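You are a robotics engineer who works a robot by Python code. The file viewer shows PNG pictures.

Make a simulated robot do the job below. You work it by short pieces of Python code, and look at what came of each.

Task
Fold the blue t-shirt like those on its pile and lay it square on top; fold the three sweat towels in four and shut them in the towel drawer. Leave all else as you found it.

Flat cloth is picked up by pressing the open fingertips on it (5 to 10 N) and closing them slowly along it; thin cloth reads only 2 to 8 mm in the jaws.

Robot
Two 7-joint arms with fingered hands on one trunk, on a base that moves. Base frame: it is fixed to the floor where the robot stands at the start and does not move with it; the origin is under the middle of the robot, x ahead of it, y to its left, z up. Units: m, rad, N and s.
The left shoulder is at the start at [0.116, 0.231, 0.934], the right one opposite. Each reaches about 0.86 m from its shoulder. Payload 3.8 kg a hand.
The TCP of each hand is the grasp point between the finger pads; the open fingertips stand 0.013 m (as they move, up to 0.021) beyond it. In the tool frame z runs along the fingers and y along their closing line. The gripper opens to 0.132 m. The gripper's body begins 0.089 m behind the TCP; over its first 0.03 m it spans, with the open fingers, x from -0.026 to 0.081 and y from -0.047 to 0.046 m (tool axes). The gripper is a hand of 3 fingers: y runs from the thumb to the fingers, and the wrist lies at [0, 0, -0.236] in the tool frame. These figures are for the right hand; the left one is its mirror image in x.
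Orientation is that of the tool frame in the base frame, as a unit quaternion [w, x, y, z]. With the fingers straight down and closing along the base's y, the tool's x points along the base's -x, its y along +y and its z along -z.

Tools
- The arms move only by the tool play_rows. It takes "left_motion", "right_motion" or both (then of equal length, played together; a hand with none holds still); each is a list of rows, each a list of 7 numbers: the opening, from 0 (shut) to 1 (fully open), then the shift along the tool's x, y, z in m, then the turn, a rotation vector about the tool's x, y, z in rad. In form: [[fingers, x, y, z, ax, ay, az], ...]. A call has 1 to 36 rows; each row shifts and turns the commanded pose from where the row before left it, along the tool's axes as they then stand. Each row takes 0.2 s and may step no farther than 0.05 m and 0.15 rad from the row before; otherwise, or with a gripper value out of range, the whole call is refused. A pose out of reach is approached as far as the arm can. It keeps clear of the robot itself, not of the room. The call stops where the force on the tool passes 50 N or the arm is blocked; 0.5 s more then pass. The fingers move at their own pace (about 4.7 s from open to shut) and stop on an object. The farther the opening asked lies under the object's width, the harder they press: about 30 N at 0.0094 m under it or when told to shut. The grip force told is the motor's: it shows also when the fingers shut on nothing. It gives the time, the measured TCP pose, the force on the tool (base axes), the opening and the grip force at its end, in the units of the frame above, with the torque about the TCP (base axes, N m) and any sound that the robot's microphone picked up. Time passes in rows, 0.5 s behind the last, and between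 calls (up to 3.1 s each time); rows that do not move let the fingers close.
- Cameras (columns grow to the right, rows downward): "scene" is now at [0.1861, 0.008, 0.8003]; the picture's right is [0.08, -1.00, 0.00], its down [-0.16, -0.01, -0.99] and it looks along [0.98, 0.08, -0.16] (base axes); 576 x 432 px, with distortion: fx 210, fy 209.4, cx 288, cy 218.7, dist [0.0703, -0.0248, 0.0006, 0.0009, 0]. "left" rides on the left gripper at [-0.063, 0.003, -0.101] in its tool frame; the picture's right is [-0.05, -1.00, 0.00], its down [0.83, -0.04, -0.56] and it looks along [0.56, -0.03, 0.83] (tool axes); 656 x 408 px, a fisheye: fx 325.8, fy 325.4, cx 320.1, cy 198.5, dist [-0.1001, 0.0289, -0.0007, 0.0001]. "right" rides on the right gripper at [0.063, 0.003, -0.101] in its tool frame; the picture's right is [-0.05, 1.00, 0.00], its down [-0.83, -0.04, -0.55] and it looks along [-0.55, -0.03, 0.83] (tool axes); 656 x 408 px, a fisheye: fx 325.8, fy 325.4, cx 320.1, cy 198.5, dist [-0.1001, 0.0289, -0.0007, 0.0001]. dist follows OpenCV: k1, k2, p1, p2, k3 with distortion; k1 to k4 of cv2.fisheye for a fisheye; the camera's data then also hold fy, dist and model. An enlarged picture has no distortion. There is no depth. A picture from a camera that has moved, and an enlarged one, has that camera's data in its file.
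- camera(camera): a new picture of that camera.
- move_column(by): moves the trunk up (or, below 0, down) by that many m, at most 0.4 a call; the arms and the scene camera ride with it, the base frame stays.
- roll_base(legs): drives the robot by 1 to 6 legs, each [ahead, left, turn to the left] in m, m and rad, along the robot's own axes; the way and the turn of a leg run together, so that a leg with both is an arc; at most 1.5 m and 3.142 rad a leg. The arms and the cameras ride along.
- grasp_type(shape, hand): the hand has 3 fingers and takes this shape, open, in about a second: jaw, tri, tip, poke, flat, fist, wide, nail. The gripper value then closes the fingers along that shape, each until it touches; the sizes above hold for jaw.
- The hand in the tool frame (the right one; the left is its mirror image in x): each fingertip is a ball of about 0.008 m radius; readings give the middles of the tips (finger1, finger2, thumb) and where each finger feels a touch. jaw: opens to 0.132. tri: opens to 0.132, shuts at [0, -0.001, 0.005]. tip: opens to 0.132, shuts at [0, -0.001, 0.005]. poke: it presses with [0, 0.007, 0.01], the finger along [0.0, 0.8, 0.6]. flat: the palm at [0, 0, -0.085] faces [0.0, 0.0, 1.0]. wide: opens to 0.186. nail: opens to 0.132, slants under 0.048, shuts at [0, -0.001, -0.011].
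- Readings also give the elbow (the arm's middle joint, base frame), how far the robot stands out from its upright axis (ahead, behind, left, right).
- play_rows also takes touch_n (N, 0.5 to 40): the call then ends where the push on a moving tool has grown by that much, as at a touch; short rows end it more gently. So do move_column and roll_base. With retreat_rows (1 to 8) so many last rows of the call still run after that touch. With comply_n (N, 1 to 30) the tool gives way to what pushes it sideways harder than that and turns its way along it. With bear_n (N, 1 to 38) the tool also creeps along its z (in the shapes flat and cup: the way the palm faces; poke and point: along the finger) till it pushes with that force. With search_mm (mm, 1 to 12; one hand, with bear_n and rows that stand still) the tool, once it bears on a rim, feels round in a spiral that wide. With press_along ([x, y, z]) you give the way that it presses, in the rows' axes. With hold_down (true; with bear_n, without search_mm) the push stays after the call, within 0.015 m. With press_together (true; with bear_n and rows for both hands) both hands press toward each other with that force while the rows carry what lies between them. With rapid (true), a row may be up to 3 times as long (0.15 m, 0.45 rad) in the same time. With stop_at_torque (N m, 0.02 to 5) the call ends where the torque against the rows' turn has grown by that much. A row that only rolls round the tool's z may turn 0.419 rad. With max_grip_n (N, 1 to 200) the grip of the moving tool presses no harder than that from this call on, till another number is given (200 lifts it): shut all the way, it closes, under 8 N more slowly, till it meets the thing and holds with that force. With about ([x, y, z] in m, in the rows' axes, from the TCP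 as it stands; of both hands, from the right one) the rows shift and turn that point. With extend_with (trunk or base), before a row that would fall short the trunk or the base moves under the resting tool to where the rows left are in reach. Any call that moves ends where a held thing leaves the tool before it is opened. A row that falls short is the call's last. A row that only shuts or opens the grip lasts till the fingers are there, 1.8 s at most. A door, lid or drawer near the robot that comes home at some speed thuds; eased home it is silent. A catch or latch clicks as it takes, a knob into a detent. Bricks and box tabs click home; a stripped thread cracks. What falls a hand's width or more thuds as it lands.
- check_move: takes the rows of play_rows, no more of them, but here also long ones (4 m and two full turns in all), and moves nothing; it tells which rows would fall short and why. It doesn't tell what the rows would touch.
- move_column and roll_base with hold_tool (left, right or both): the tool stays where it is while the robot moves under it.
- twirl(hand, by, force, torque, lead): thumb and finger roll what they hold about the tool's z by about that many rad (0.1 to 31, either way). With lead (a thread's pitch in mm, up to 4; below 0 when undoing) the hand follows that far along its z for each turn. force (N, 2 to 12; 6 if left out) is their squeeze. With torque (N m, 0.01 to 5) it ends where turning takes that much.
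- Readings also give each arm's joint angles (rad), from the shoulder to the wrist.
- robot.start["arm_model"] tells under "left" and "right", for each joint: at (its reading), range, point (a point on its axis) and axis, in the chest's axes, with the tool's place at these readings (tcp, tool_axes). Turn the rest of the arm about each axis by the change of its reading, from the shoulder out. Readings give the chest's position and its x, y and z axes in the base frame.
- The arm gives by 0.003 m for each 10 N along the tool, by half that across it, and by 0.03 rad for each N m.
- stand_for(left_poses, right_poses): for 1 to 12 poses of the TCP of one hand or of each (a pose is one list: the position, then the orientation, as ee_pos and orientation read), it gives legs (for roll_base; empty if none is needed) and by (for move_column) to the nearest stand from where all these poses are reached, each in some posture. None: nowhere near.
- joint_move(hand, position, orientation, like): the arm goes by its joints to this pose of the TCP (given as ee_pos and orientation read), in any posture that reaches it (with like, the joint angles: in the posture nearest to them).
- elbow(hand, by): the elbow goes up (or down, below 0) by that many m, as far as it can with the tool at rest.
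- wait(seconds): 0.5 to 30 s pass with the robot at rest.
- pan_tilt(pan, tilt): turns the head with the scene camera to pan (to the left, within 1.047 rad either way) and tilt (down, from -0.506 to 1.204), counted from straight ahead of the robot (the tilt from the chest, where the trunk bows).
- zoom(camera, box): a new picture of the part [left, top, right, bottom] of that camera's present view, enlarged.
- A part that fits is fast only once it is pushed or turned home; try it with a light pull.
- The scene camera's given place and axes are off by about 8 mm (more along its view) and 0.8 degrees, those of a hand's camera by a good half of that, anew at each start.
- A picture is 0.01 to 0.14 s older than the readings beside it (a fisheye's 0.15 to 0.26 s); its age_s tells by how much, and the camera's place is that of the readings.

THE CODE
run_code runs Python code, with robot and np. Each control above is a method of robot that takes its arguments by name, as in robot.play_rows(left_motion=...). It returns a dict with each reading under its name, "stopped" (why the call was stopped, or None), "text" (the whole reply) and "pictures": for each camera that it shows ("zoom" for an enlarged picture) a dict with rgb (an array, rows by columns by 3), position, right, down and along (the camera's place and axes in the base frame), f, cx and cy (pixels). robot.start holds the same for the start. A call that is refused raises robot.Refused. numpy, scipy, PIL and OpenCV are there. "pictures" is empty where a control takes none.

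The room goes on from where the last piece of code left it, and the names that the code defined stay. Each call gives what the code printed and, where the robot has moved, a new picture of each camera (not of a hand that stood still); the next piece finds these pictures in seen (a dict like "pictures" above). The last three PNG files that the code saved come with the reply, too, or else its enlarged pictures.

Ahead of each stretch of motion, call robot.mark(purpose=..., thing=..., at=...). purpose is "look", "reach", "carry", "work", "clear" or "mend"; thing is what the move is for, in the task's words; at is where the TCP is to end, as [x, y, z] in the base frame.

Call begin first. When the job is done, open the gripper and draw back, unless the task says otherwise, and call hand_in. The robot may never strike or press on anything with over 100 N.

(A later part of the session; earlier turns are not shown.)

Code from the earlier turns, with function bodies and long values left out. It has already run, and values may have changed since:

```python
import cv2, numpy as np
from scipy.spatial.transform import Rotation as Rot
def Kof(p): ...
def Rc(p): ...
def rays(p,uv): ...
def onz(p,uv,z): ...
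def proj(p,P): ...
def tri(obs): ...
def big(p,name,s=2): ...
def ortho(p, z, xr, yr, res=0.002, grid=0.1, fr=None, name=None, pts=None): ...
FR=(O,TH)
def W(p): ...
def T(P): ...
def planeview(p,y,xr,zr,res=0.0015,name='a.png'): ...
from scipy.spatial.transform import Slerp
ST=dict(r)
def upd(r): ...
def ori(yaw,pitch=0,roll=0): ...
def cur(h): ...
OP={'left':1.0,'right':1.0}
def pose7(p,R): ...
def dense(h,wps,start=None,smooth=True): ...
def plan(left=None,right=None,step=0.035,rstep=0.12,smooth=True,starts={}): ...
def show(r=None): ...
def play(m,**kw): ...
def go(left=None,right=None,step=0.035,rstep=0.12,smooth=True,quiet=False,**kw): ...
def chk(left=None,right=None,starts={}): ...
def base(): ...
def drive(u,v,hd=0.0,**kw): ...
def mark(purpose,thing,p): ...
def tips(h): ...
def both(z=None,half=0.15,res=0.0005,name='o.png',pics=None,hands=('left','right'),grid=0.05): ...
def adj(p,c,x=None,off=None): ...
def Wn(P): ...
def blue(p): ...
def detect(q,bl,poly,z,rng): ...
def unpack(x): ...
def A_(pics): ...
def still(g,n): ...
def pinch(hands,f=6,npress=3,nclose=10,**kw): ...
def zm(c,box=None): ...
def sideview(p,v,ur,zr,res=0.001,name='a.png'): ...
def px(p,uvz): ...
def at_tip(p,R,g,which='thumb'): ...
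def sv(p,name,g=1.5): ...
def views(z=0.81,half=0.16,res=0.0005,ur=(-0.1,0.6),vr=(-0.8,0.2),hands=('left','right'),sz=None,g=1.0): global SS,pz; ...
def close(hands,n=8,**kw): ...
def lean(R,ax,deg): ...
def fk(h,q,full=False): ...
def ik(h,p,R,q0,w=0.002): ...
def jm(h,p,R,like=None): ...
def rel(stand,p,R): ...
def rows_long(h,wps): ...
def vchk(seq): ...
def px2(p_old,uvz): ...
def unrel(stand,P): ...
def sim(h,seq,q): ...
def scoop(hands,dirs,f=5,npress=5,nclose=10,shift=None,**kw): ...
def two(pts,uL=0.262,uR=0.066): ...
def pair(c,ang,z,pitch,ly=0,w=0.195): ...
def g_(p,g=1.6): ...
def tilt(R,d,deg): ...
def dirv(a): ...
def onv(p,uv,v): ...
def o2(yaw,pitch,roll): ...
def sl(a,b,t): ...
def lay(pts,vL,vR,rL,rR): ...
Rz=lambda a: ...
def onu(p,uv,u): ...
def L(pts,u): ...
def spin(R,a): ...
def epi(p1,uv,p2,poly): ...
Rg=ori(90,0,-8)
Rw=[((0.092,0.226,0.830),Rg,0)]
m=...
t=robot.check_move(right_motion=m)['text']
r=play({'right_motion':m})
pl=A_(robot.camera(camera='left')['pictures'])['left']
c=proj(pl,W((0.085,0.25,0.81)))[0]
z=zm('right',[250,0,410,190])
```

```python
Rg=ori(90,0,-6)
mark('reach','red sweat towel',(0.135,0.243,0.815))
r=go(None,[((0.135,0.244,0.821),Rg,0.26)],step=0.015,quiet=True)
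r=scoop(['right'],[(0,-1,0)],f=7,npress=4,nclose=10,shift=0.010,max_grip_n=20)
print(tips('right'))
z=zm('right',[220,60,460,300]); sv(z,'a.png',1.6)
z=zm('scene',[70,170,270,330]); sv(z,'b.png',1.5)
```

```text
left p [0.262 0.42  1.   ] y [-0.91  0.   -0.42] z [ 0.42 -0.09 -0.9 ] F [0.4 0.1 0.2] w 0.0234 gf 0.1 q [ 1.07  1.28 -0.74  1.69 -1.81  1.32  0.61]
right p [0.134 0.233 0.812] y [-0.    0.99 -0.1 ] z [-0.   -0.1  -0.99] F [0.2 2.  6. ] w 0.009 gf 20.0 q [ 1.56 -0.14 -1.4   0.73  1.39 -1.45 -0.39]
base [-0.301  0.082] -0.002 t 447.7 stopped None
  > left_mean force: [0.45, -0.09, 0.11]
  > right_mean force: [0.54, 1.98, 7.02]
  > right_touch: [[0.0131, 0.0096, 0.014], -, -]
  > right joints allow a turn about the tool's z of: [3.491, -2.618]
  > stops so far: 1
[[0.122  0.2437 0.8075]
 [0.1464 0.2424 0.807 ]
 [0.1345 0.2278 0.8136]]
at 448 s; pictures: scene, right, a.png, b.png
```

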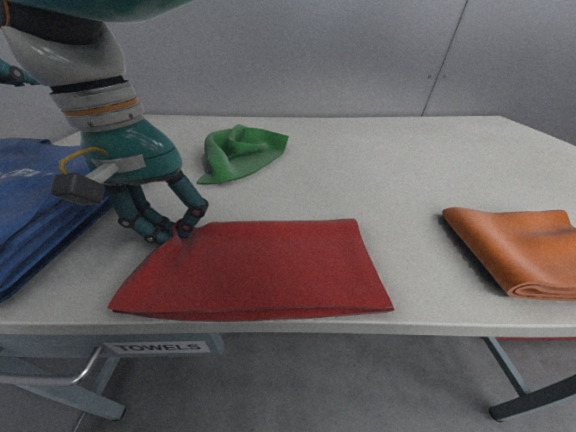

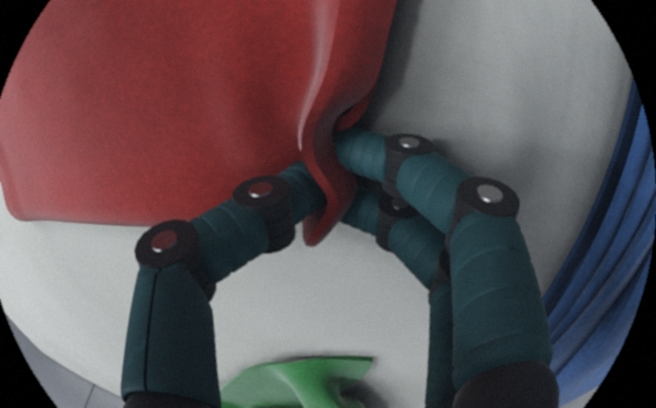

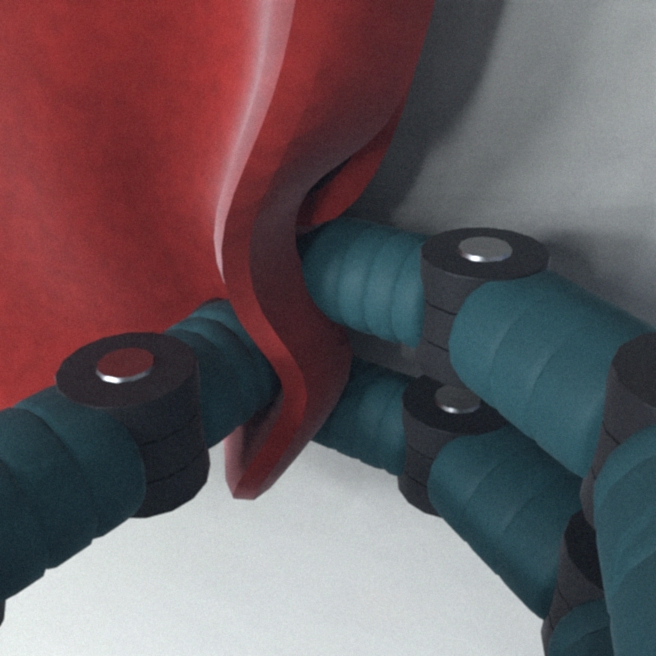

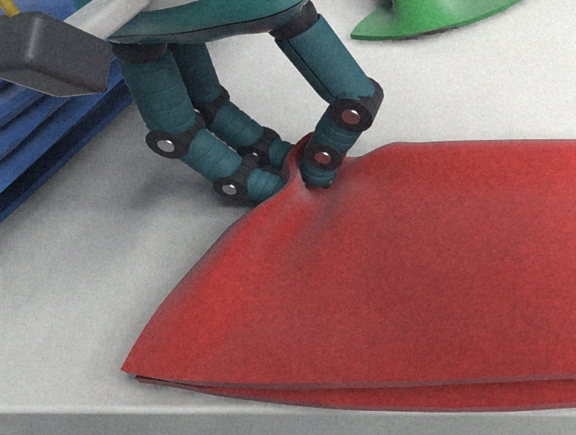

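```python
mark('work','red sweat towel',(0.134,0.14,0.905))
r=go(None,[((0.134,0.218,0.848),ori(90,0,-5),0),((0.134,0.14,0.905),ori(90,0,8),0)],step=0.014)
z=zm('scene',[100,110,420,340]); sv(z,'a.png',1.5)
```

```text
left p [0.262 0.42  1.   ] y [-0.91  0.   -0.42] z [ 0.42 -0.09 -0.9 ] F [ 0.5  0.  -0.2] w 0.0234 gf 0.1 q [ 1.07  1.28 -0.74  1.69 -1.8   1.32  0.61]
right p [0.135 0.139 0.903] y [0.   0.99 0.14] z [ 0.    0.14 -0.99] F [ 0.3  0.6 -0.8] w 0.0078 gf 20.4 q [ 1.49  0.44 -1.24  1.53  1.44 -1.43 -0.21]
base [-0.301  0.082] -0.002 t 450.2 stopped None
  > right joints allow a turn about the tool's z of: [3.491, -2.793]
  > stops so far: 1
at 450 s; pictures: scene, right, a.png
```

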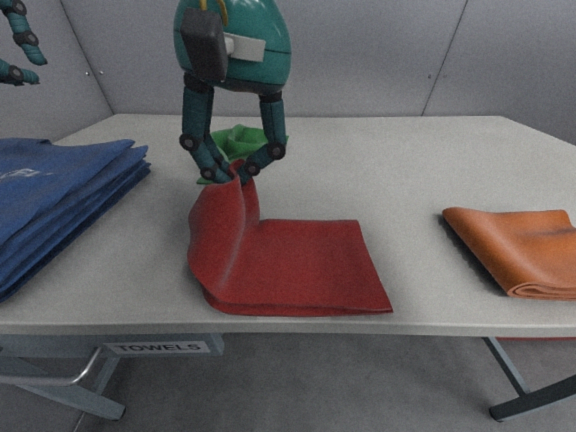

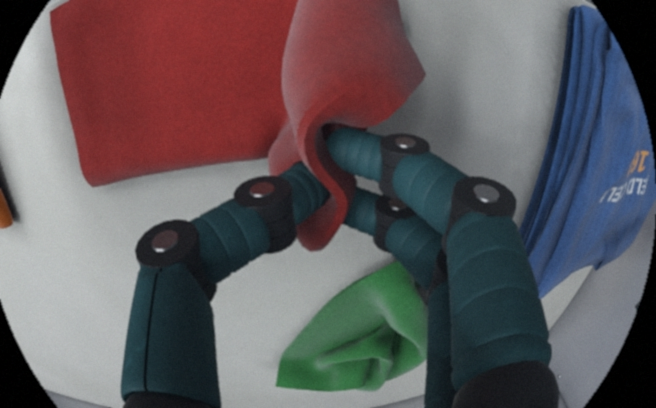

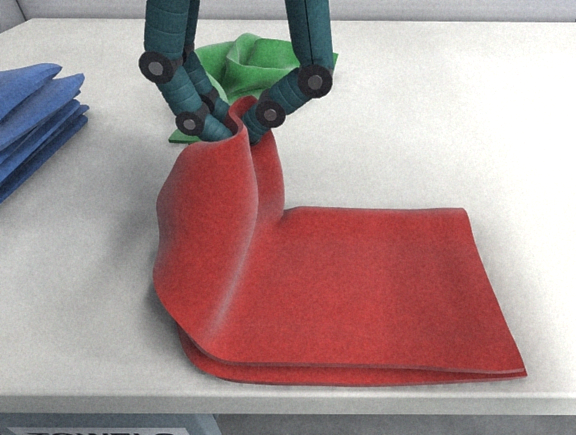

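```python
pl=A_(robot.camera(camera='left')['pictures'])['left']
c=proj(pl,W((0.085,0.16,0.85)))[0]
z=zm('left',[int(c[0]-60),int(c[1]-60),int(c[0]+60),int(c[1]+60)]); sv(z,'c.png',2.0)
ps=A_(seen)['scene']
print(T(onz(ps,(392,310),0.811)),T(onz(ps,(358,220),0.814)))
```

```text
[[ 0.0224 -0.0275  0.811 ]] [[ 0.1631 -0.0298  0.814 ]]
at 451 s; pictures: c.png
```

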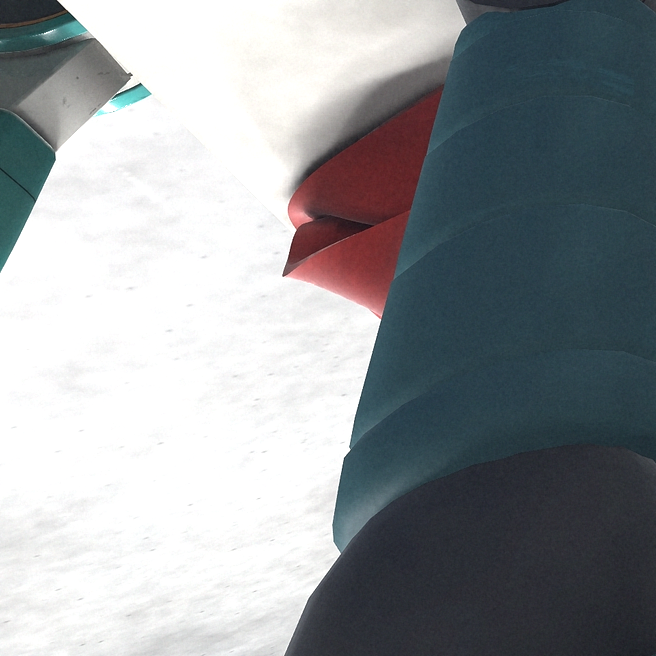

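```python
Rw=[((0.136,0.075,0.902),ori(90,0,28),0),((0.137,0.025,0.876),ori(90,0,47),0),((0.138,0.002,0.848),ori(90,0,58),0)]
t=robot.check_move(**plan(None,Rw,0.045,0.14))['text']; print(t[:200])
if t.startswith('every'):
    mark('work','red sweat towel',Rw[-1][0])
    r=go(None,Rw,step=0.018)
    z=zm('scene',[170,130,470,350]); sv(z,'a.png',1.5)
```

```text
every row is in reach
right fingertips at the last pose, as now bent (base frame): [[0.715, -0.024, 0.854], [0.738, -0.031, 0.853], [0.724, -0.038, 0.844]]
left p [0.262 0.421 1.   ] y [-0.91  0.   -0.42] z [ 0.42 -0.09 -0.9 ] F [0.4 0.  0. ] w 0.0234 gf 0.0 q [ 1.07  1.28 -0.74  1.69 -1.81  1.32  0.61]
right p [0.138 0.002 0.848] y [-0.01  0.53  0.85] z [ 0.    0.85 -0.53] F [-0.   1.1 -0.3] w 0.0066 gf 19.9 q [ 0.72  0.88 -0.79  1.61  1.96 -0.92 -1.24]
base [-0.301  0.082] -0.002 t 453.7 stopped None
  > right joints allow a turn about the tool's z of: [4.712, -1.745]
  > stops so far: 1
at 454 s; pictures: scene, right, a.png
```

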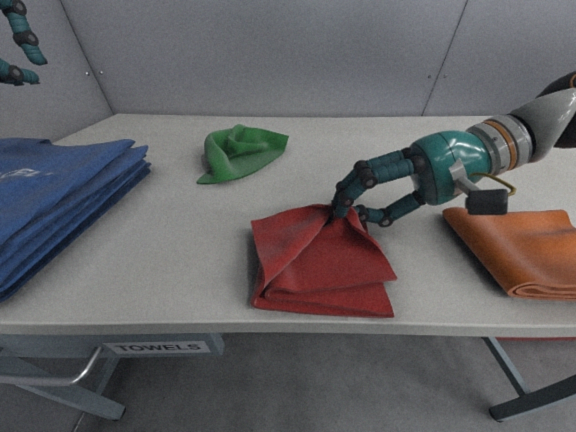

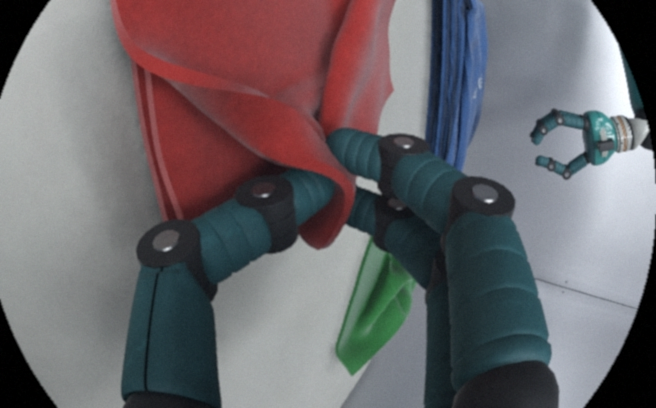

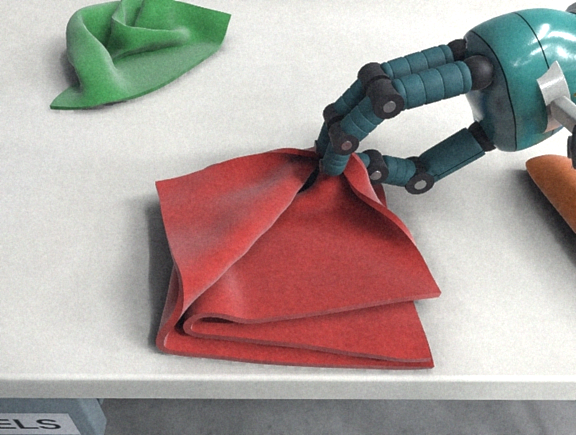

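```python
fs=zm('scene',[220,170,420,330]); sv(fs,'a.png',1.6)
pl=A_(robot.camera(camera='left')['pictures'])['left']
c=proj(pl,W((0.09,0.08,0.83)))[0]; print(c)
fl=zm('left',[int(c[0]-55),int(c[1]-55),int(c[0]+55),min(408,int(c[1]+55))]); sv(fl,'c.png',2.0)
fr_=zm('right',[100,0,460,220]); sv(fr_,'b.png',1.3)
```

```text
[160.3438 340.0454]
at 454 s; pictures: a.png, c.png, b.png
```

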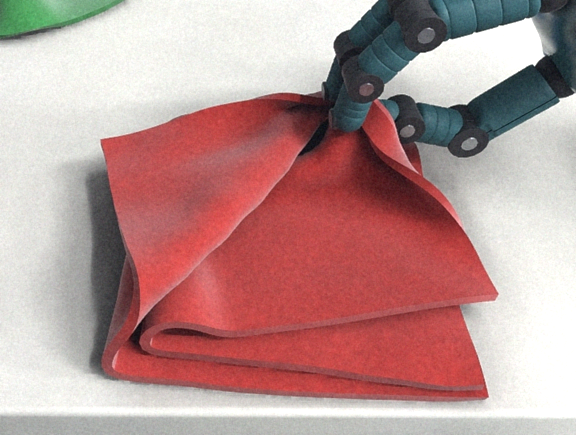

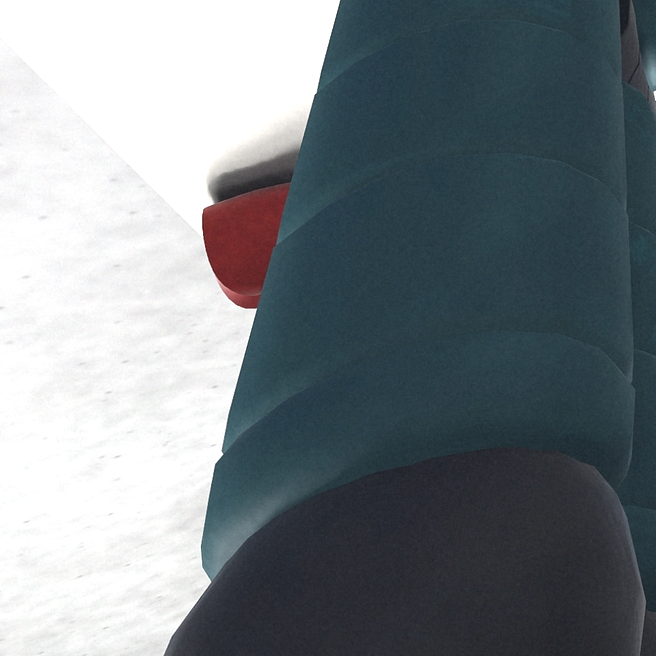

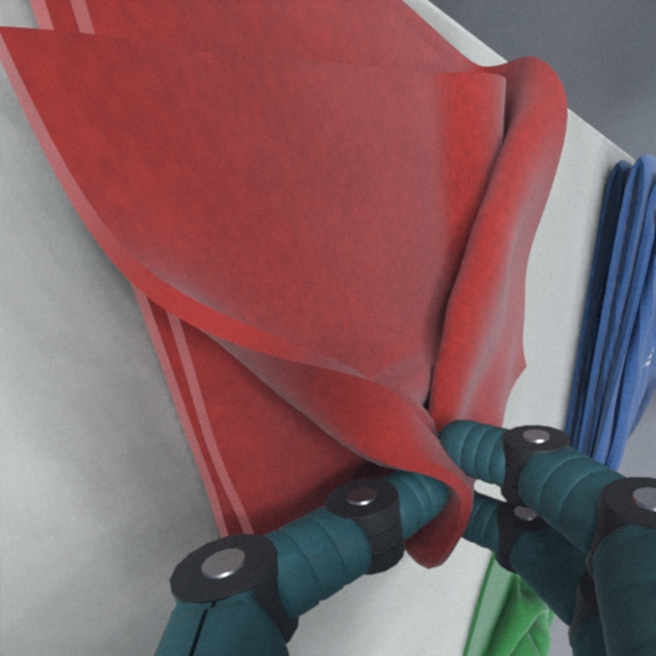

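```python
for nm,a,b in [('flap corner',(102,140),(525,366)),('inner corner',(498,296),(0,30)),('near crease',(135,318),(540,60))]:
    X,e=tri([(fs,a),(fr_,b)]); print(nm,np.round(T(X),3),e)
crease_r=[(520,75),(505,130),(480,200),(455,280),(435,370)]
for uv in [(180,280),(240,220),(290,170)]: print('crease',epi(fs,uv,fr_,crease_r))
left_r=[(565,100),(550,170),(530,250),(522,320),(525,366)]
for uv in [(108,190),(122,240),(138,280)]: print('left edge',epi(fs,uv,fr_,left_r))
print(np.round(onu(fs,(110,372),0.024),3),np.round(onu(fs,(487,395),0.02),3))
```

```text
flap corner [0.137 0.132 0.832] [array([0.5, 5.9]), array([3.8, 4. ])]
inner corner [ 0.053 -0.045  0.819] [array([4.7, 3.3]), array([22.1, 21.3])]
near crease [0.03  0.106 0.837] [array([ 4.1, 10.8]), array([ 6.6, 13.3])]
crease (np.float64(0.4), array([0.064, 0.091, 0.82 ]), array([480., 200.]))
crease (np.float64(0.9000000000000001), array([0.095, 0.064, 0.821]), array([450., 302.]))
crease (np.float64(17.9), array([0.115, 0.038, 0.831]), array([435., 370.]))
left edge (np.float64(0.8), array([0.11 , 0.127, 0.827]), array([522., 318.]))
left edge (np.float64(0.6000000000000001), array([0.074, 0.116, 0.834]), array([535., 231.]))
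left edge (np.float64(0.4), array([0.048, 0.107, 0.842]), array([556., 141.]))
[0.024 0.118 0.817] [ 0.02  -0.031  0.803]
at 454 s; pictures: none, as the robot has not moved
```

```python
b0=(*base()[0],0)
def hand(zdir,ydir):
    z=np.array(zdir,float); z/=np.linalg.norm(z); y=np.array(ydir,float); y-=z*(y@z); y/=np.linalg.norm(y)
    return Rot.from_matrix(np.array([np.cross(y,z),y,z]).T)
ax=np.array([0.761,-0.649,0])
for az in (90,75,62):
  for sgn in (1,-1):
    n=np.array([np.cos(np.radians(az)),np.sin(np.radians(az)),0])
    zd=-n*np.sin(np.radians(48))+np.array([0,0,-np.cos(np.radians(48))])
    Rg=hand(zd,[0,0,sgn])
    G=np.array([0.122,0.117,0.834])
    Rf=Rot.from_rotvec(ax*np.radians(32))*Rg
    Lw=[((0.2,0.3,0.95),Slerp([0,1],Rot.concatenate([cur('left')[1],Rg]))(0.6),0.22),(G+n*0.04+[0,0,0.005],Rg,0.22),(G,Rg,0.22),((0.09,0.075,0.90),Rot.from_rotvec(ax*np.radians(18))*Rg,0),((0.04,0.015,0.865),Rf,0)]
    print(az,sgn,np.round(Rf.as_matrix()[:,2],2),robot.check_move(**plan(Lw,None,0.045,0.14))['text'].split('\n')[0][:250])
    if sgn==1: sim('left',[(b0,p,R) for p,R,g in Lw],ST['left_joint angles'])
```

```text
90 1 [ 0.29 -0.41 -0.87] every row is in reach
left [ 1.06  1.08 -0.76  1.57 -1.41  1.42  1.53] err 0.000 0.00 elbow [-0.06  0.56  1.13]
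left [ 0.73  0.88 -0.8   1.74 -1.45  0.97  2.18] err 0.000 0.00 elbow [-0.1   0.53  1.02]
left [ 0.77  0.8  -0.85  1.73 -1.54  0.95  2.27] err 0.000 0.00 elbow [-0.08  0.51  1.01]
left [ 0.93  0.74 -0.88  2.08 -2.02  1.19  2.8 ] err 0.000 0.00 elbow [-0.04  0.48  1.03]
left [ 0.92  0.45 -1.05  2.15 -2.47  1.5   3.  ] err 0.000 0.00 elbow [-0.04  0.4   0.98]
90 -1 [ 0.29 -0.41 -0.87] every row is in reach
75 1 [ 0.1  -0.37 -0.92] every row is in reach
left [ 1.12  1.02 -0.78  1.46 -1.4   1.54  1.37] err 0.000 0.00 elbow [-0.04  0.54  1.13]
left [ 0.85  0.79 -0.82  1.5  -1.3   1.21  1.86] err 0.000 0.00 elbow [-0.06  0.5   1.02]
left [ 0.87  0.73 -0.86  1.53 -1.36  1.15  1.94] err 0.000 0.00 elbow [-0.06  0.48  1.02]
left [ 1.03  0.73 -0.91  1.92 -1.74  1.24  2.48] err 0.000 0.00 elbow [-0.02  0.47  1.05]
left [ 1.1   0.5  -1.11  2.02 -2.14  1.4   2.81] err 0.000 0.00 elbow [-0.    0.4   1.03]
75 -1 [ 0.1  -0.37 -0.92] every row is in reach
62 1 [-0.05 -0.3  -0.95] every row is in reach
left [ 1.17  0.97 -0.81  1.38 -1.41  1.63  1.24] err 0.000 0.00 elbow [-0.03  0.52  1.13]
left [ 0.97  0.67 -0.84  1.26 -1.26  1.42  1.62] err 0.000 0.00 elbow [-0.03  0.46  1.03]
left [ 0.95  0.63 -0.86  1.34 -1.3   1.36  1.71] err 0.000 0.00 elbow [-0.03  0.45  1.02]
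left [ 1.1   0.66 -0.92  1.76 -1.58  1.37  2.22] err 0.000 0.00 elbow [-0.01  0.45  1.06]
left [ 1.17  0.46 -1.11  1.87 -1.93  1.43  2.56] err 0.000 0.00 elbow [0.01 0.38 1.05]
62 -1 [-0.05 -0.3  -0.95] every row is in reach
at 454 s; pictures: scene
```

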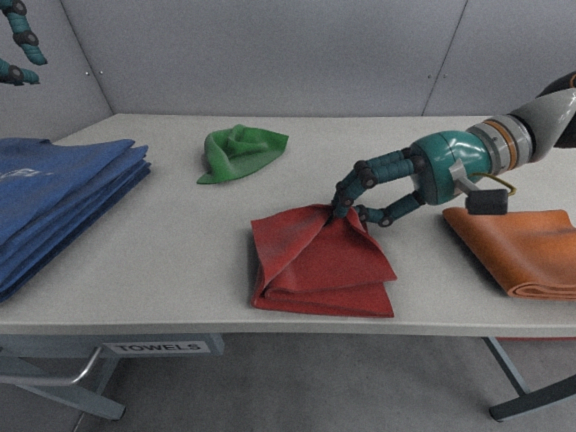

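```python
az=68
n=np.array([np.cos(np.radians(az)),np.sin(np.radians(az)),0])
zd=-n*np.sin(np.radians(48))+np.array([0,0,-np.cos(np.radians(48))])
Rg=hand(zd,[0,0,1]); G=np.array([0.122,0.117,0.835])
mark('mend','red sweat towel',G)
Lw=[((0.2,0.28,0.95),Slerp([0,1],Rot.concatenate([cur('left')[1],Rg]))(0.6),0.22),(G+n*0.035+[0,0,0.006],Rg,0.22)]
r=go(Lw,None,step=0.03,rstep=0.13)
print(tips('left'))
fs=zm('scene',[170,130,420,330]); sv(fs,'a.png',1.5)
fl=zm('left',[200,60,460,320]); sv(fl,'c.png',1.6)
```

```text
left p [0.134 0.149 0.841] y [-0.25 -0.62  0.74] z [-0.28 -0.69 -0.67] F [0.4 0.1 0. ] w 0.0289 gf 0.0 q [ 0.9   0.71 -0.8   1.39 -1.29  1.34  1.75]
right p [0.138 0.002 0.848] y [-0.01  0.53  0.85] z [ 0.    0.85 -0.53] F [-0.2  1.1 -0.1] w 0.0066 gf 20.3 q [ 0.72  0.88 -0.79  1.62  1.96 -0.92 -1.24]
base [-0.301  0.082] -0.002 t 457.0 stopped None
  > left joints allow a turn about the tool's z of: [4.712, -1.222]
  > stops so far: 1
[[0.1161 0.1375 0.854 ]
 [0.138  0.1266 0.8528]
 [0.1398 0.1612 0.821 ]]
at 457 s; pictures: scene, left, a.png, c.png
```

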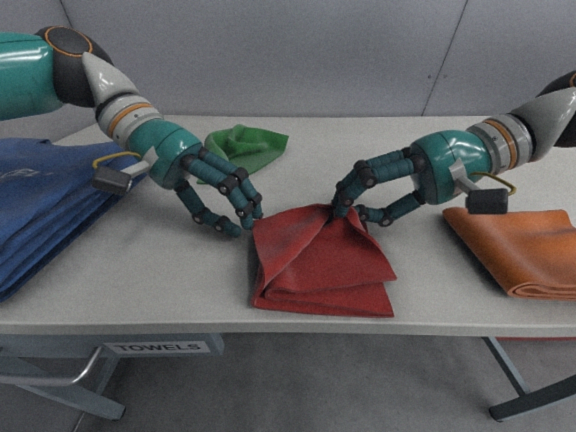

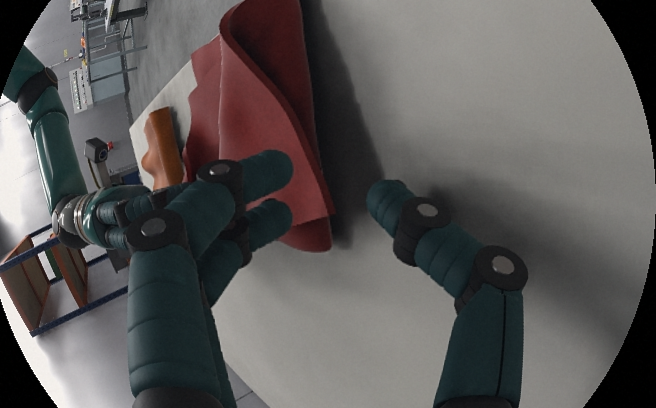

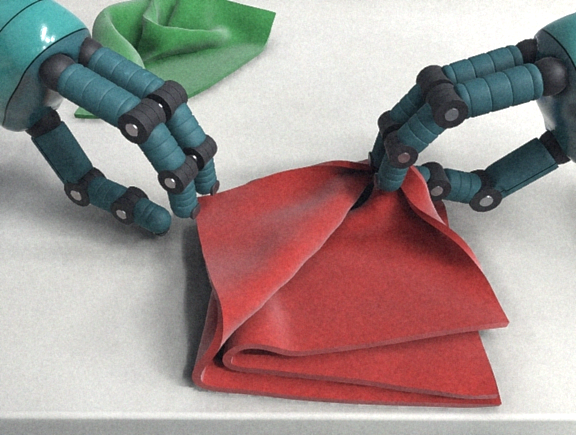

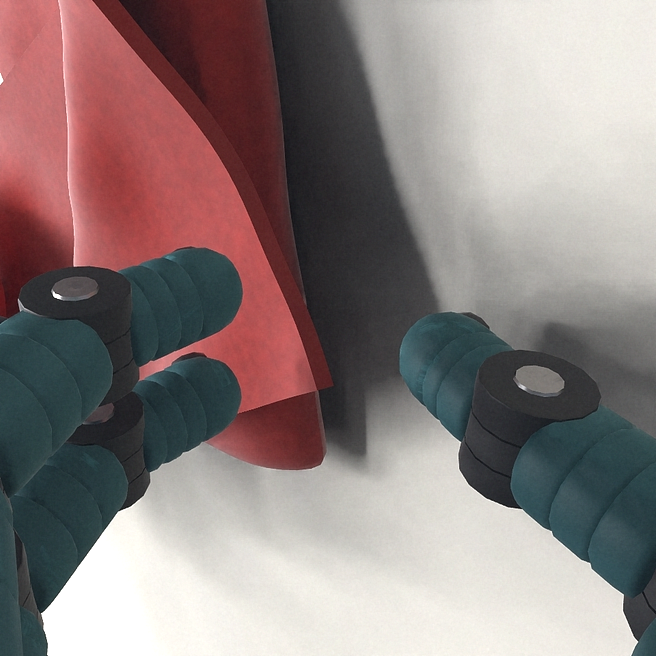

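```python
X,e=tri([(fs,(197,197)),(fl,(318,389))]); print(np.round(T(X),3),e)
for zz in (0.808,0.815,0.822): print(zz,[np.round(T(onz(fl,uv,zz))[0],3) for uv in [(326,455),(305,300),(275,50)]])
print([np.round(T(onz(fl,uv,0.832))[0],3) for uv in [(318,389),(265,250),(225,170),(245,412)]])
```

```text
[0.146 0.131 0.829] [array([-0.1,  0.5]), array([-0.8,  1.2])]
0.808 [array([0.177, 0.101, 0.808]), array([0.134, 0.107, 0.808]), array([0.077, 0.115, 0.808])]
0.815 [array([0.172, 0.111, 0.815]), array([0.131, 0.116, 0.815]), array([0.079, 0.124, 0.815])]
0.822 [array([0.167, 0.12 , 0.822]), array([0.129, 0.125, 0.822]), array([0.08 , 0.132, 0.822])]
[array([0.144, 0.135, 0.832]), array([0.116, 0.128, 0.832]), array([0.099, 0.121, 0.832]), array([0.154, 0.106, 0.832])]
at 457 s; pictures: none, as the robot has not moved
```

```python
G=np.array([0.127,0.121,0.8345])
r=go([(G,Rg,0.22)],None,step=0.012,quiet=True)
d=Rg.inv().apply(np.array([-0.001,-0.004,0.007])/7)
r=play({'left_motion':[[float(a),*map(float,d),0,0,0] for a in np.linspace(0.22,0,8)[1:]]+still(0,2)},max_grip_n=12); show(r)
fs=zm('scene',[170,130,420,330]); sv(fs,'a.png',1.5)
fl=zm('left',[200,60,460,320]); sv(fl,'c.png',1.6)
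```

```text
left p [0.126 0.117 0.841] y [-0.25 -0.62  0.74] z [-0.28 -0.69 -0.67] F [ 0.4 -0.1  0. ] w 0.0 gf 11.5 q [ 0.91  0.67 -0.83  1.43 -1.33  1.29  1.83]
right p [0.138 0.002 0.848] y [-0.01  0.53  0.85] z [ 0.    0.85 -0.53] F [ 0.1  1.2 -0.3] w 0.0066 gf 19.8 q [ 0.72  0.88 -0.79  1.61  1.96 -0.92 -1.24]
base [-0.301  0.082] -0.002 t 460.3 stopped None
  > left_mean force: [0.44, -0.07, 0.0]
  > right_mean force: [0.27, 1.06, -0.13]
  > left joints allow a turn about the tool's z of: [4.712, -1.222]
  > stops so far: 1
at 460 s; pictures: scene, left, a.png, c.png
```

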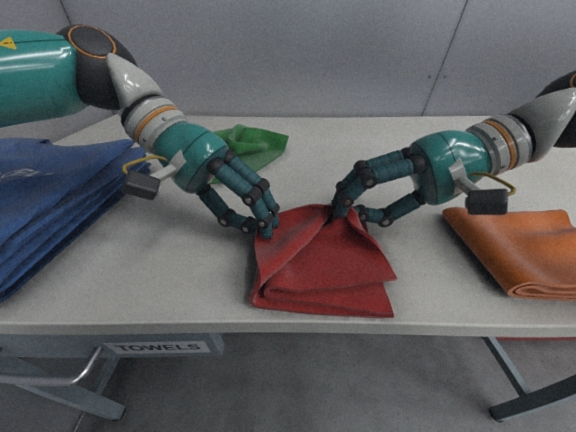

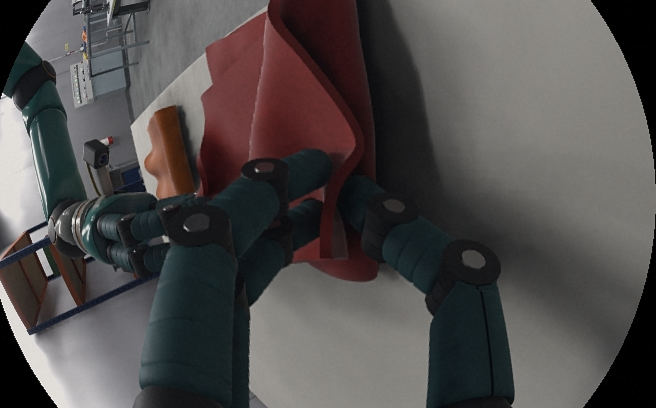

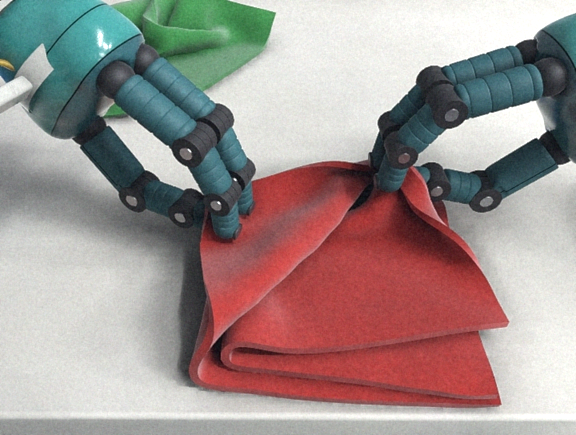

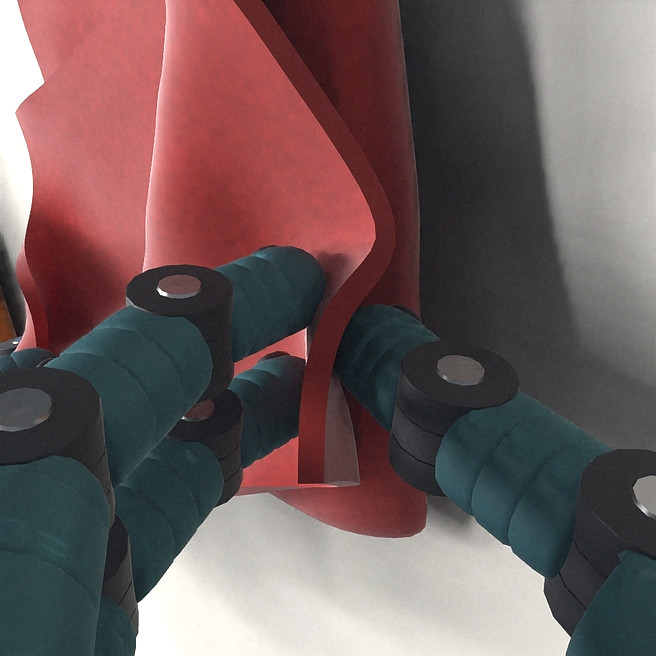

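```python
Rm=lambda a: Rot.from_rotvec(ax*np.radians(a))*Rg
Lw=[((0.112,0.103,0.878),Rm(8),0),((0.078,0.066,0.897),Rm(20),0),((0.05,0.03,0.88),Rm(33),0),((0.036,0.012,0.858),Rm(42),0)]
t=robot.check_move(**plan(Lw+[((0.005,-0.02,0.86),Rm(42),0.15)],None,0.045,0.14))['text']; print(t[:300])
if t.startswith('every'):
    mark('mend','red sweat towel',Lw[-1][0])
    r=go(Lw,None,step=0.014)
    fs=zm('scene',[200,130,450,350]); sv(fs,'a.png',1.5)
    fl=zm('left',[160,20,500,360]); sv(fl,'c.png',1.6)
    fr_=zm('right',[100,0,460,220]); sv(fr_,'b.png',1.3)
```

```text
every row is in reach
left fingertips at the last pose, as now bent (base frame): [[0.577, -0.02, 0.851], [0.595, -0.034, 0.856], [0.597, -0.015, 0.854]]
left p [0.037 0.013 0.858] y [-0.47 -0.87  0.13] z [ 0.13 -0.21 -0.97] F [ 3.8  0.6 -0.2] w 0.0 gf 11.7 q [ 1.25  0.43 -1.24  1.96 -2.11  1.48  2.81]
right p [0.137 0.002 0.848] y [-0.01  0.53  0.85] z [ 0.    0.85 -0.53] F [-3.4  0.4  0. ] w 0.0066 gf 20.2 q [ 0.72  0.88 -0.79  1.62  1.96 -0.93 -1.24]
base [-0.301  0.082] -0.002 t 463.4 stopped None
  > left joints allow a turn about the tool's z of: [6.283, -0.698]
  > stops so far: 1
at 463 s; pictures: scene, left, a.png, c.png, b.png
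```

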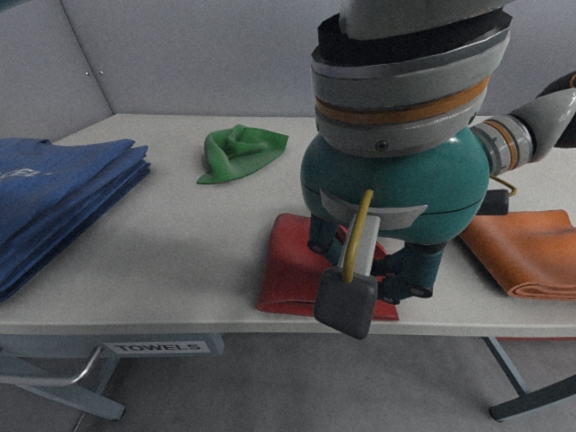

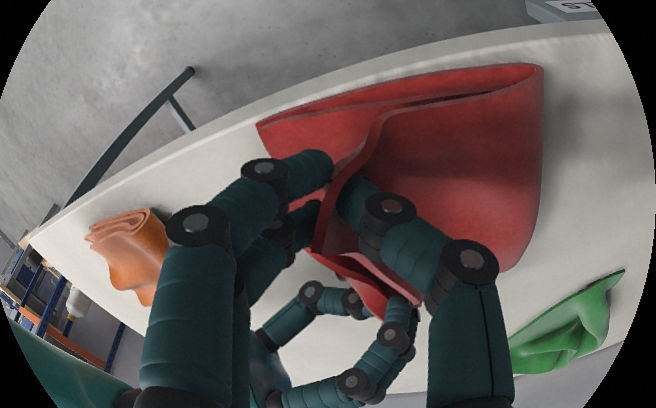

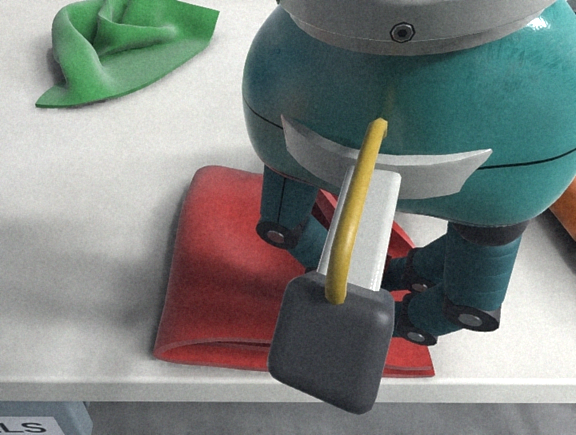

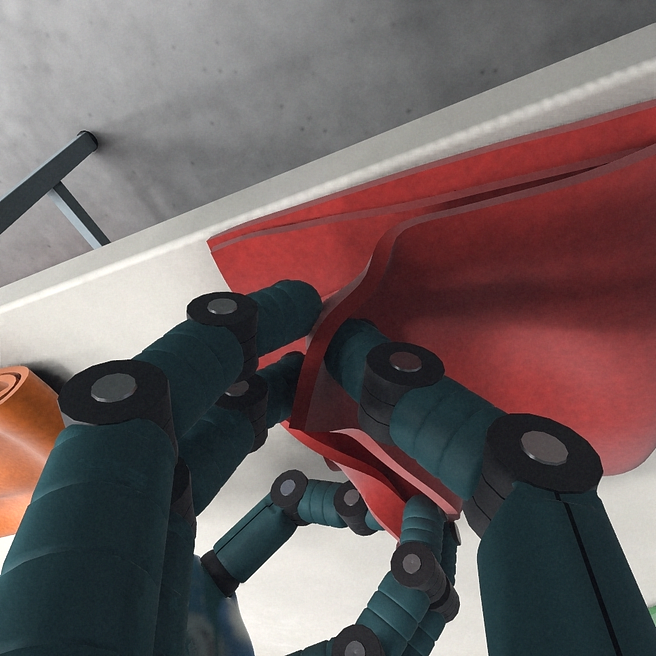

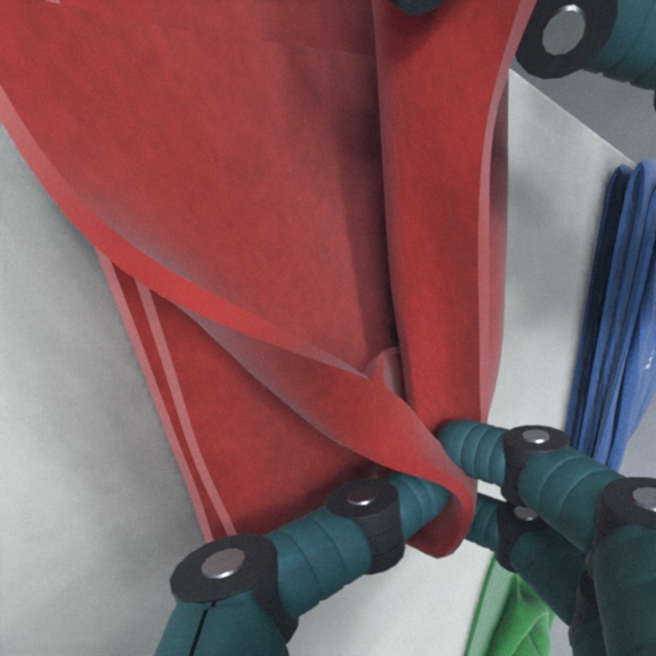

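```python
mark('clear','red sweat towel',(0.03,0.12,0.95))
pL,RL=cur('left'); pR,RR=cur('right')
dl=RL.inv().apply([0.001,-0.002,-0.002])
m1={'left_motion':[[0.15,*map(float,dl),0,0,0]]*3,'right_motion':[[0.15,0,0,0,0,0,0]]*3}
st={'left':(pL+np.array([0.003,-0.006,-0.006]),RL),'right':(pR,RR)}
OP['left']=OP['right']=0.15
Lw=[((0.038,-0.02,0.846),None,0.15),((0.036,-0.045,0.848),None,0.15),((0.04,-0.045,0.90),None,0.15),((0.07,0.10,0.96),o2(205,5,-20),0.15)]
Rw=[((0.138,-0.022,0.843),ori(90,0,56),0.15),((0.138,-0.05,0.845),ori(90,0,50),0.15),((0.138,-0.085,0.90),ori(88,0,42),0.15),((0.16,-0.17,0.96),ori(70,5,28),0.15)]
m2=plan(Lw,Rw,0.02,0.12,True,st)
m={k:m1[k]+m2[k] for k in m1}
t=robot.check_move(**m)['text']; print(len(m['left_motion']),t[:300])
if t.startswith('every'):
    r=play(m); show(r); print(T(ST['left_elbow']))
    fs=zm('scene',[200,150,450,350]); sv(fs,'a.png',1.5)
    fr_=zm('right',[200,0,560,220]); sv(fr_,'b.png',1.3)
```

```text
18 every row is in reach
left fingertips at the last pose, as now bent (base frame): [[0.675, 0.084, 0.949], [0.682, 0.062, 0.958], [0.694, 0.076, 0.954]]
right fingertips at the last pose, as now bent (base frame): [[0.695, -0.192, 0.962], [0.714, -0.206, 0.959], [0.696, -0.21, 0.958]]
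left p [0.069 0.1   0.96 ] y [-0.91 -0.4   0.07] z [ 0.08 -0.35 -0.93] F [ 0.3  0.1 -0.1] w 0.0195 gf 0.0 q [ 1.26  0.81 -0.98  2.13 -1.76  1.41  1.93]
right p [ 0.161 -0.17   0.96 ] y [0.34 0.81 0.47] z [ 0.09  0.47 -0.88] F [ 0.   0.9 -0.3] w 0.0187 gf 0.2 q [ 1.    1.33 -0.81  1.78  1.86 -1.23 -0.61]
base [-0.301  0.082] -0.002 t 467.7 stopped None
  > left joints allow a turn about the tool's z of: [4.887, -1.047]
  > right joints allow a turn about the tool's z of: [3.665, -2.443]
  > stops so far: 1
[0.0042 0.4715 1.126 ]
at 468 s; pictures: scene, right, left, a.png, b.png
```

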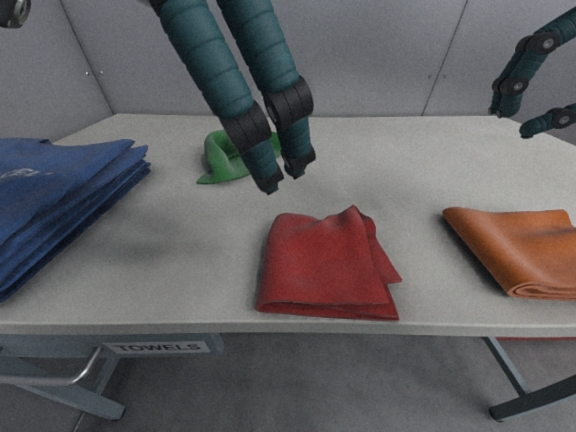

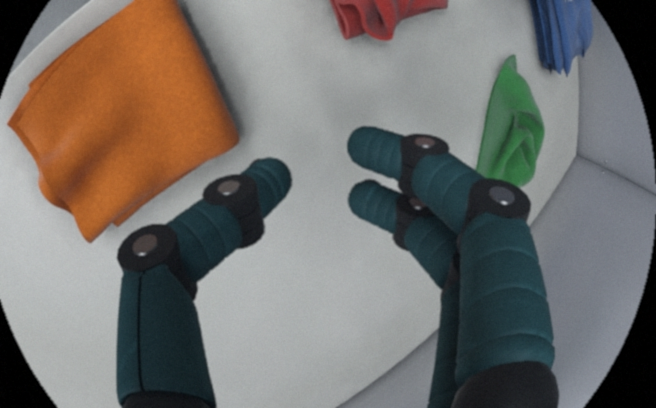

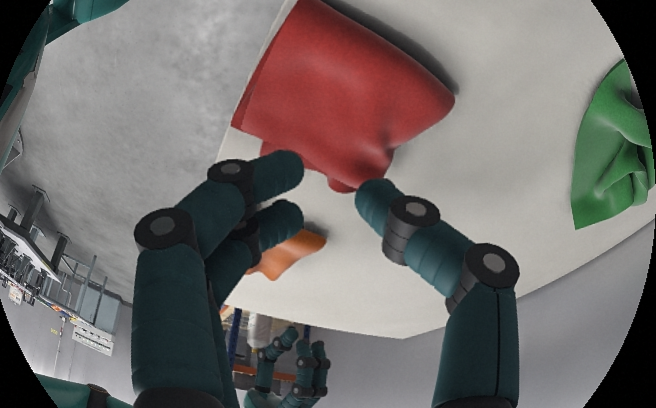

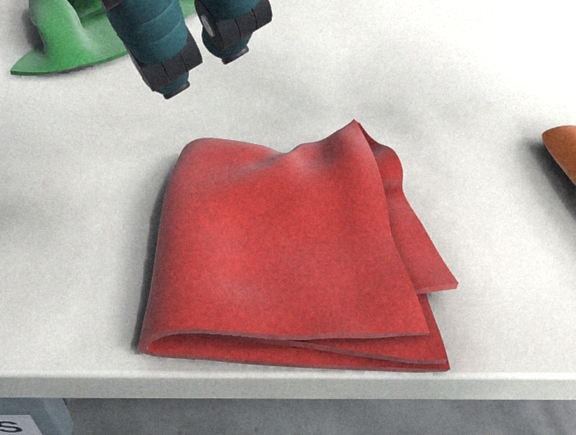

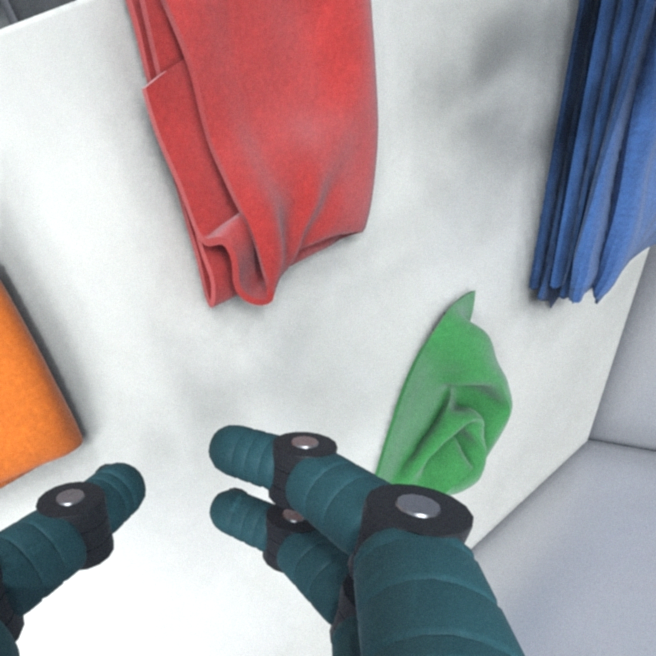

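```python
f1=zm('right',[280,0,470,90]); sv(f1,'b.png',1.3)
f2=zm('left',[210,0,480,220]); 
ortho(f2,0.82,(-0.02,0.22),(-0.08,0.16),res=0.0004,fr=FR,name='o.png')
f3=zm('scene',[300,185,420,330]); sv(f3,'a.png',1.6)
```

```text
at 468 s; pictures: b.png, o.png, a.png
```

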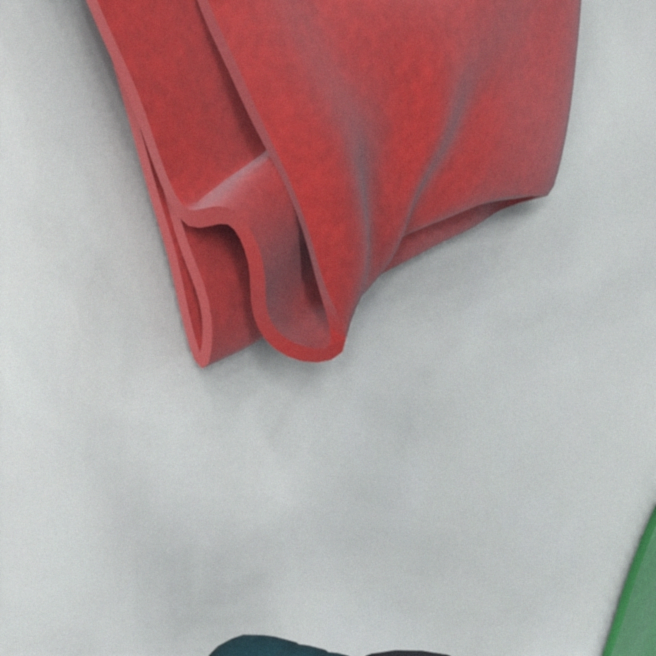

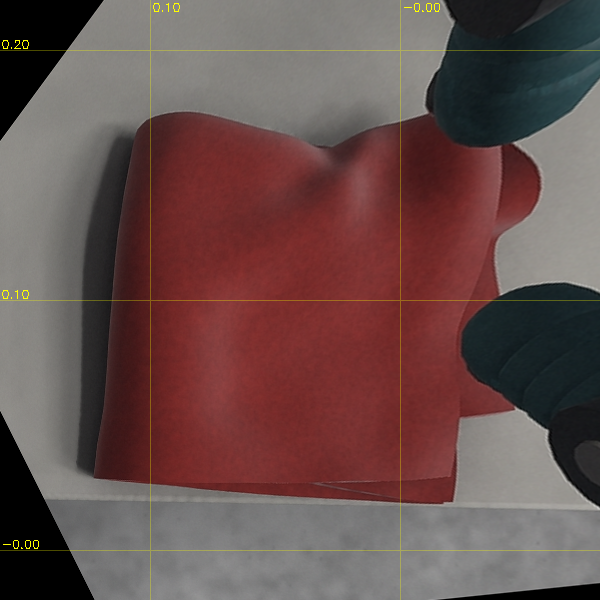

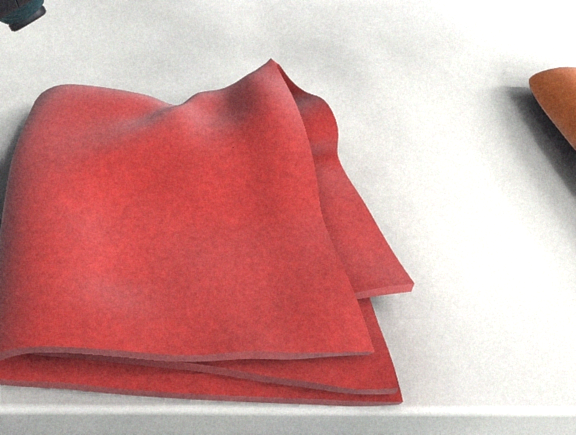

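```python
X,e=tri([(f3,(413,287)),(f2,tuple(proj(f2,W((0.056,-0.045,0.82)))[0])),(fr_,(145,88))]); print(np.round(T(X),3),e)
Rg=ori(90,0,43)
mark('mend','red sweat towel',(0.072,-0.040,0.828))
Rw=[((0.10,-0.11,0.89),ori(85,0,38),0.17),((0.073,-0.066,0.835),Rg,0.17)]
t=robot.check_move(**plan(None,Rw+[((0.072,-0.04,0.826),Rg,0.17),((0.036,-0.035,0.83),Rg,0.0)],0.045,0.14))['text']; print(t[:200])
if t.startswith('every'):
    r=go(None,Rw,step=0.025)
    print(tips('right'))
    fs=zm('scene',[330,210,510,350]); sv(fs,'a.png',1.5)
    fr2=zm('right',[200,40,460,300]); sv(fr2,'b.png',1.3)
```

```text
[ 0.052 -0.049  0.818] [array([1. , 1.6]), array([-8.8, -1.3]), array([ 5.9, 13. ])]
every row is in reach
right fingertips at the last pose, as now bent (base frame): [[0.608, -0.025, 0.838], [0.631, -0.031, 0.837], [0.612, -0.055, 0.812]]
left p [0.069 0.1   0.96 ] y [-0.91 -0.4   0.07] z [ 0.08 -0.35 -0.93] F [0.5 0.1 0. ] w 0.0195 gf 0.1 q [ 1.26  0.81 -0.98  2.12 -1.76  1.41  1.93]
right p [ 0.072 -0.066  0.834] y [-0.    0.73  0.68] z [-0.    0.68 -0.73] F [-0.1  0.6 -0.1] w 0.0203 gf 0.2 q [ 0.67  1.15 -0.87  1.92  1.77 -0.9  -1.  ]
base [-0.301  0.082] -0.002 t 469.9 stopped None
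  > right joints allow a turn about the tool's z of: [4.712, -1.92]
  > stops so far: 1
[[ 0.0604 -0.0486  0.8433]
 [ 0.0841 -0.0483  0.843 ]
 [ 0.0728 -0.0772  0.8168]]
at 470 s; pictures: scene, right, a.png, b.png
```

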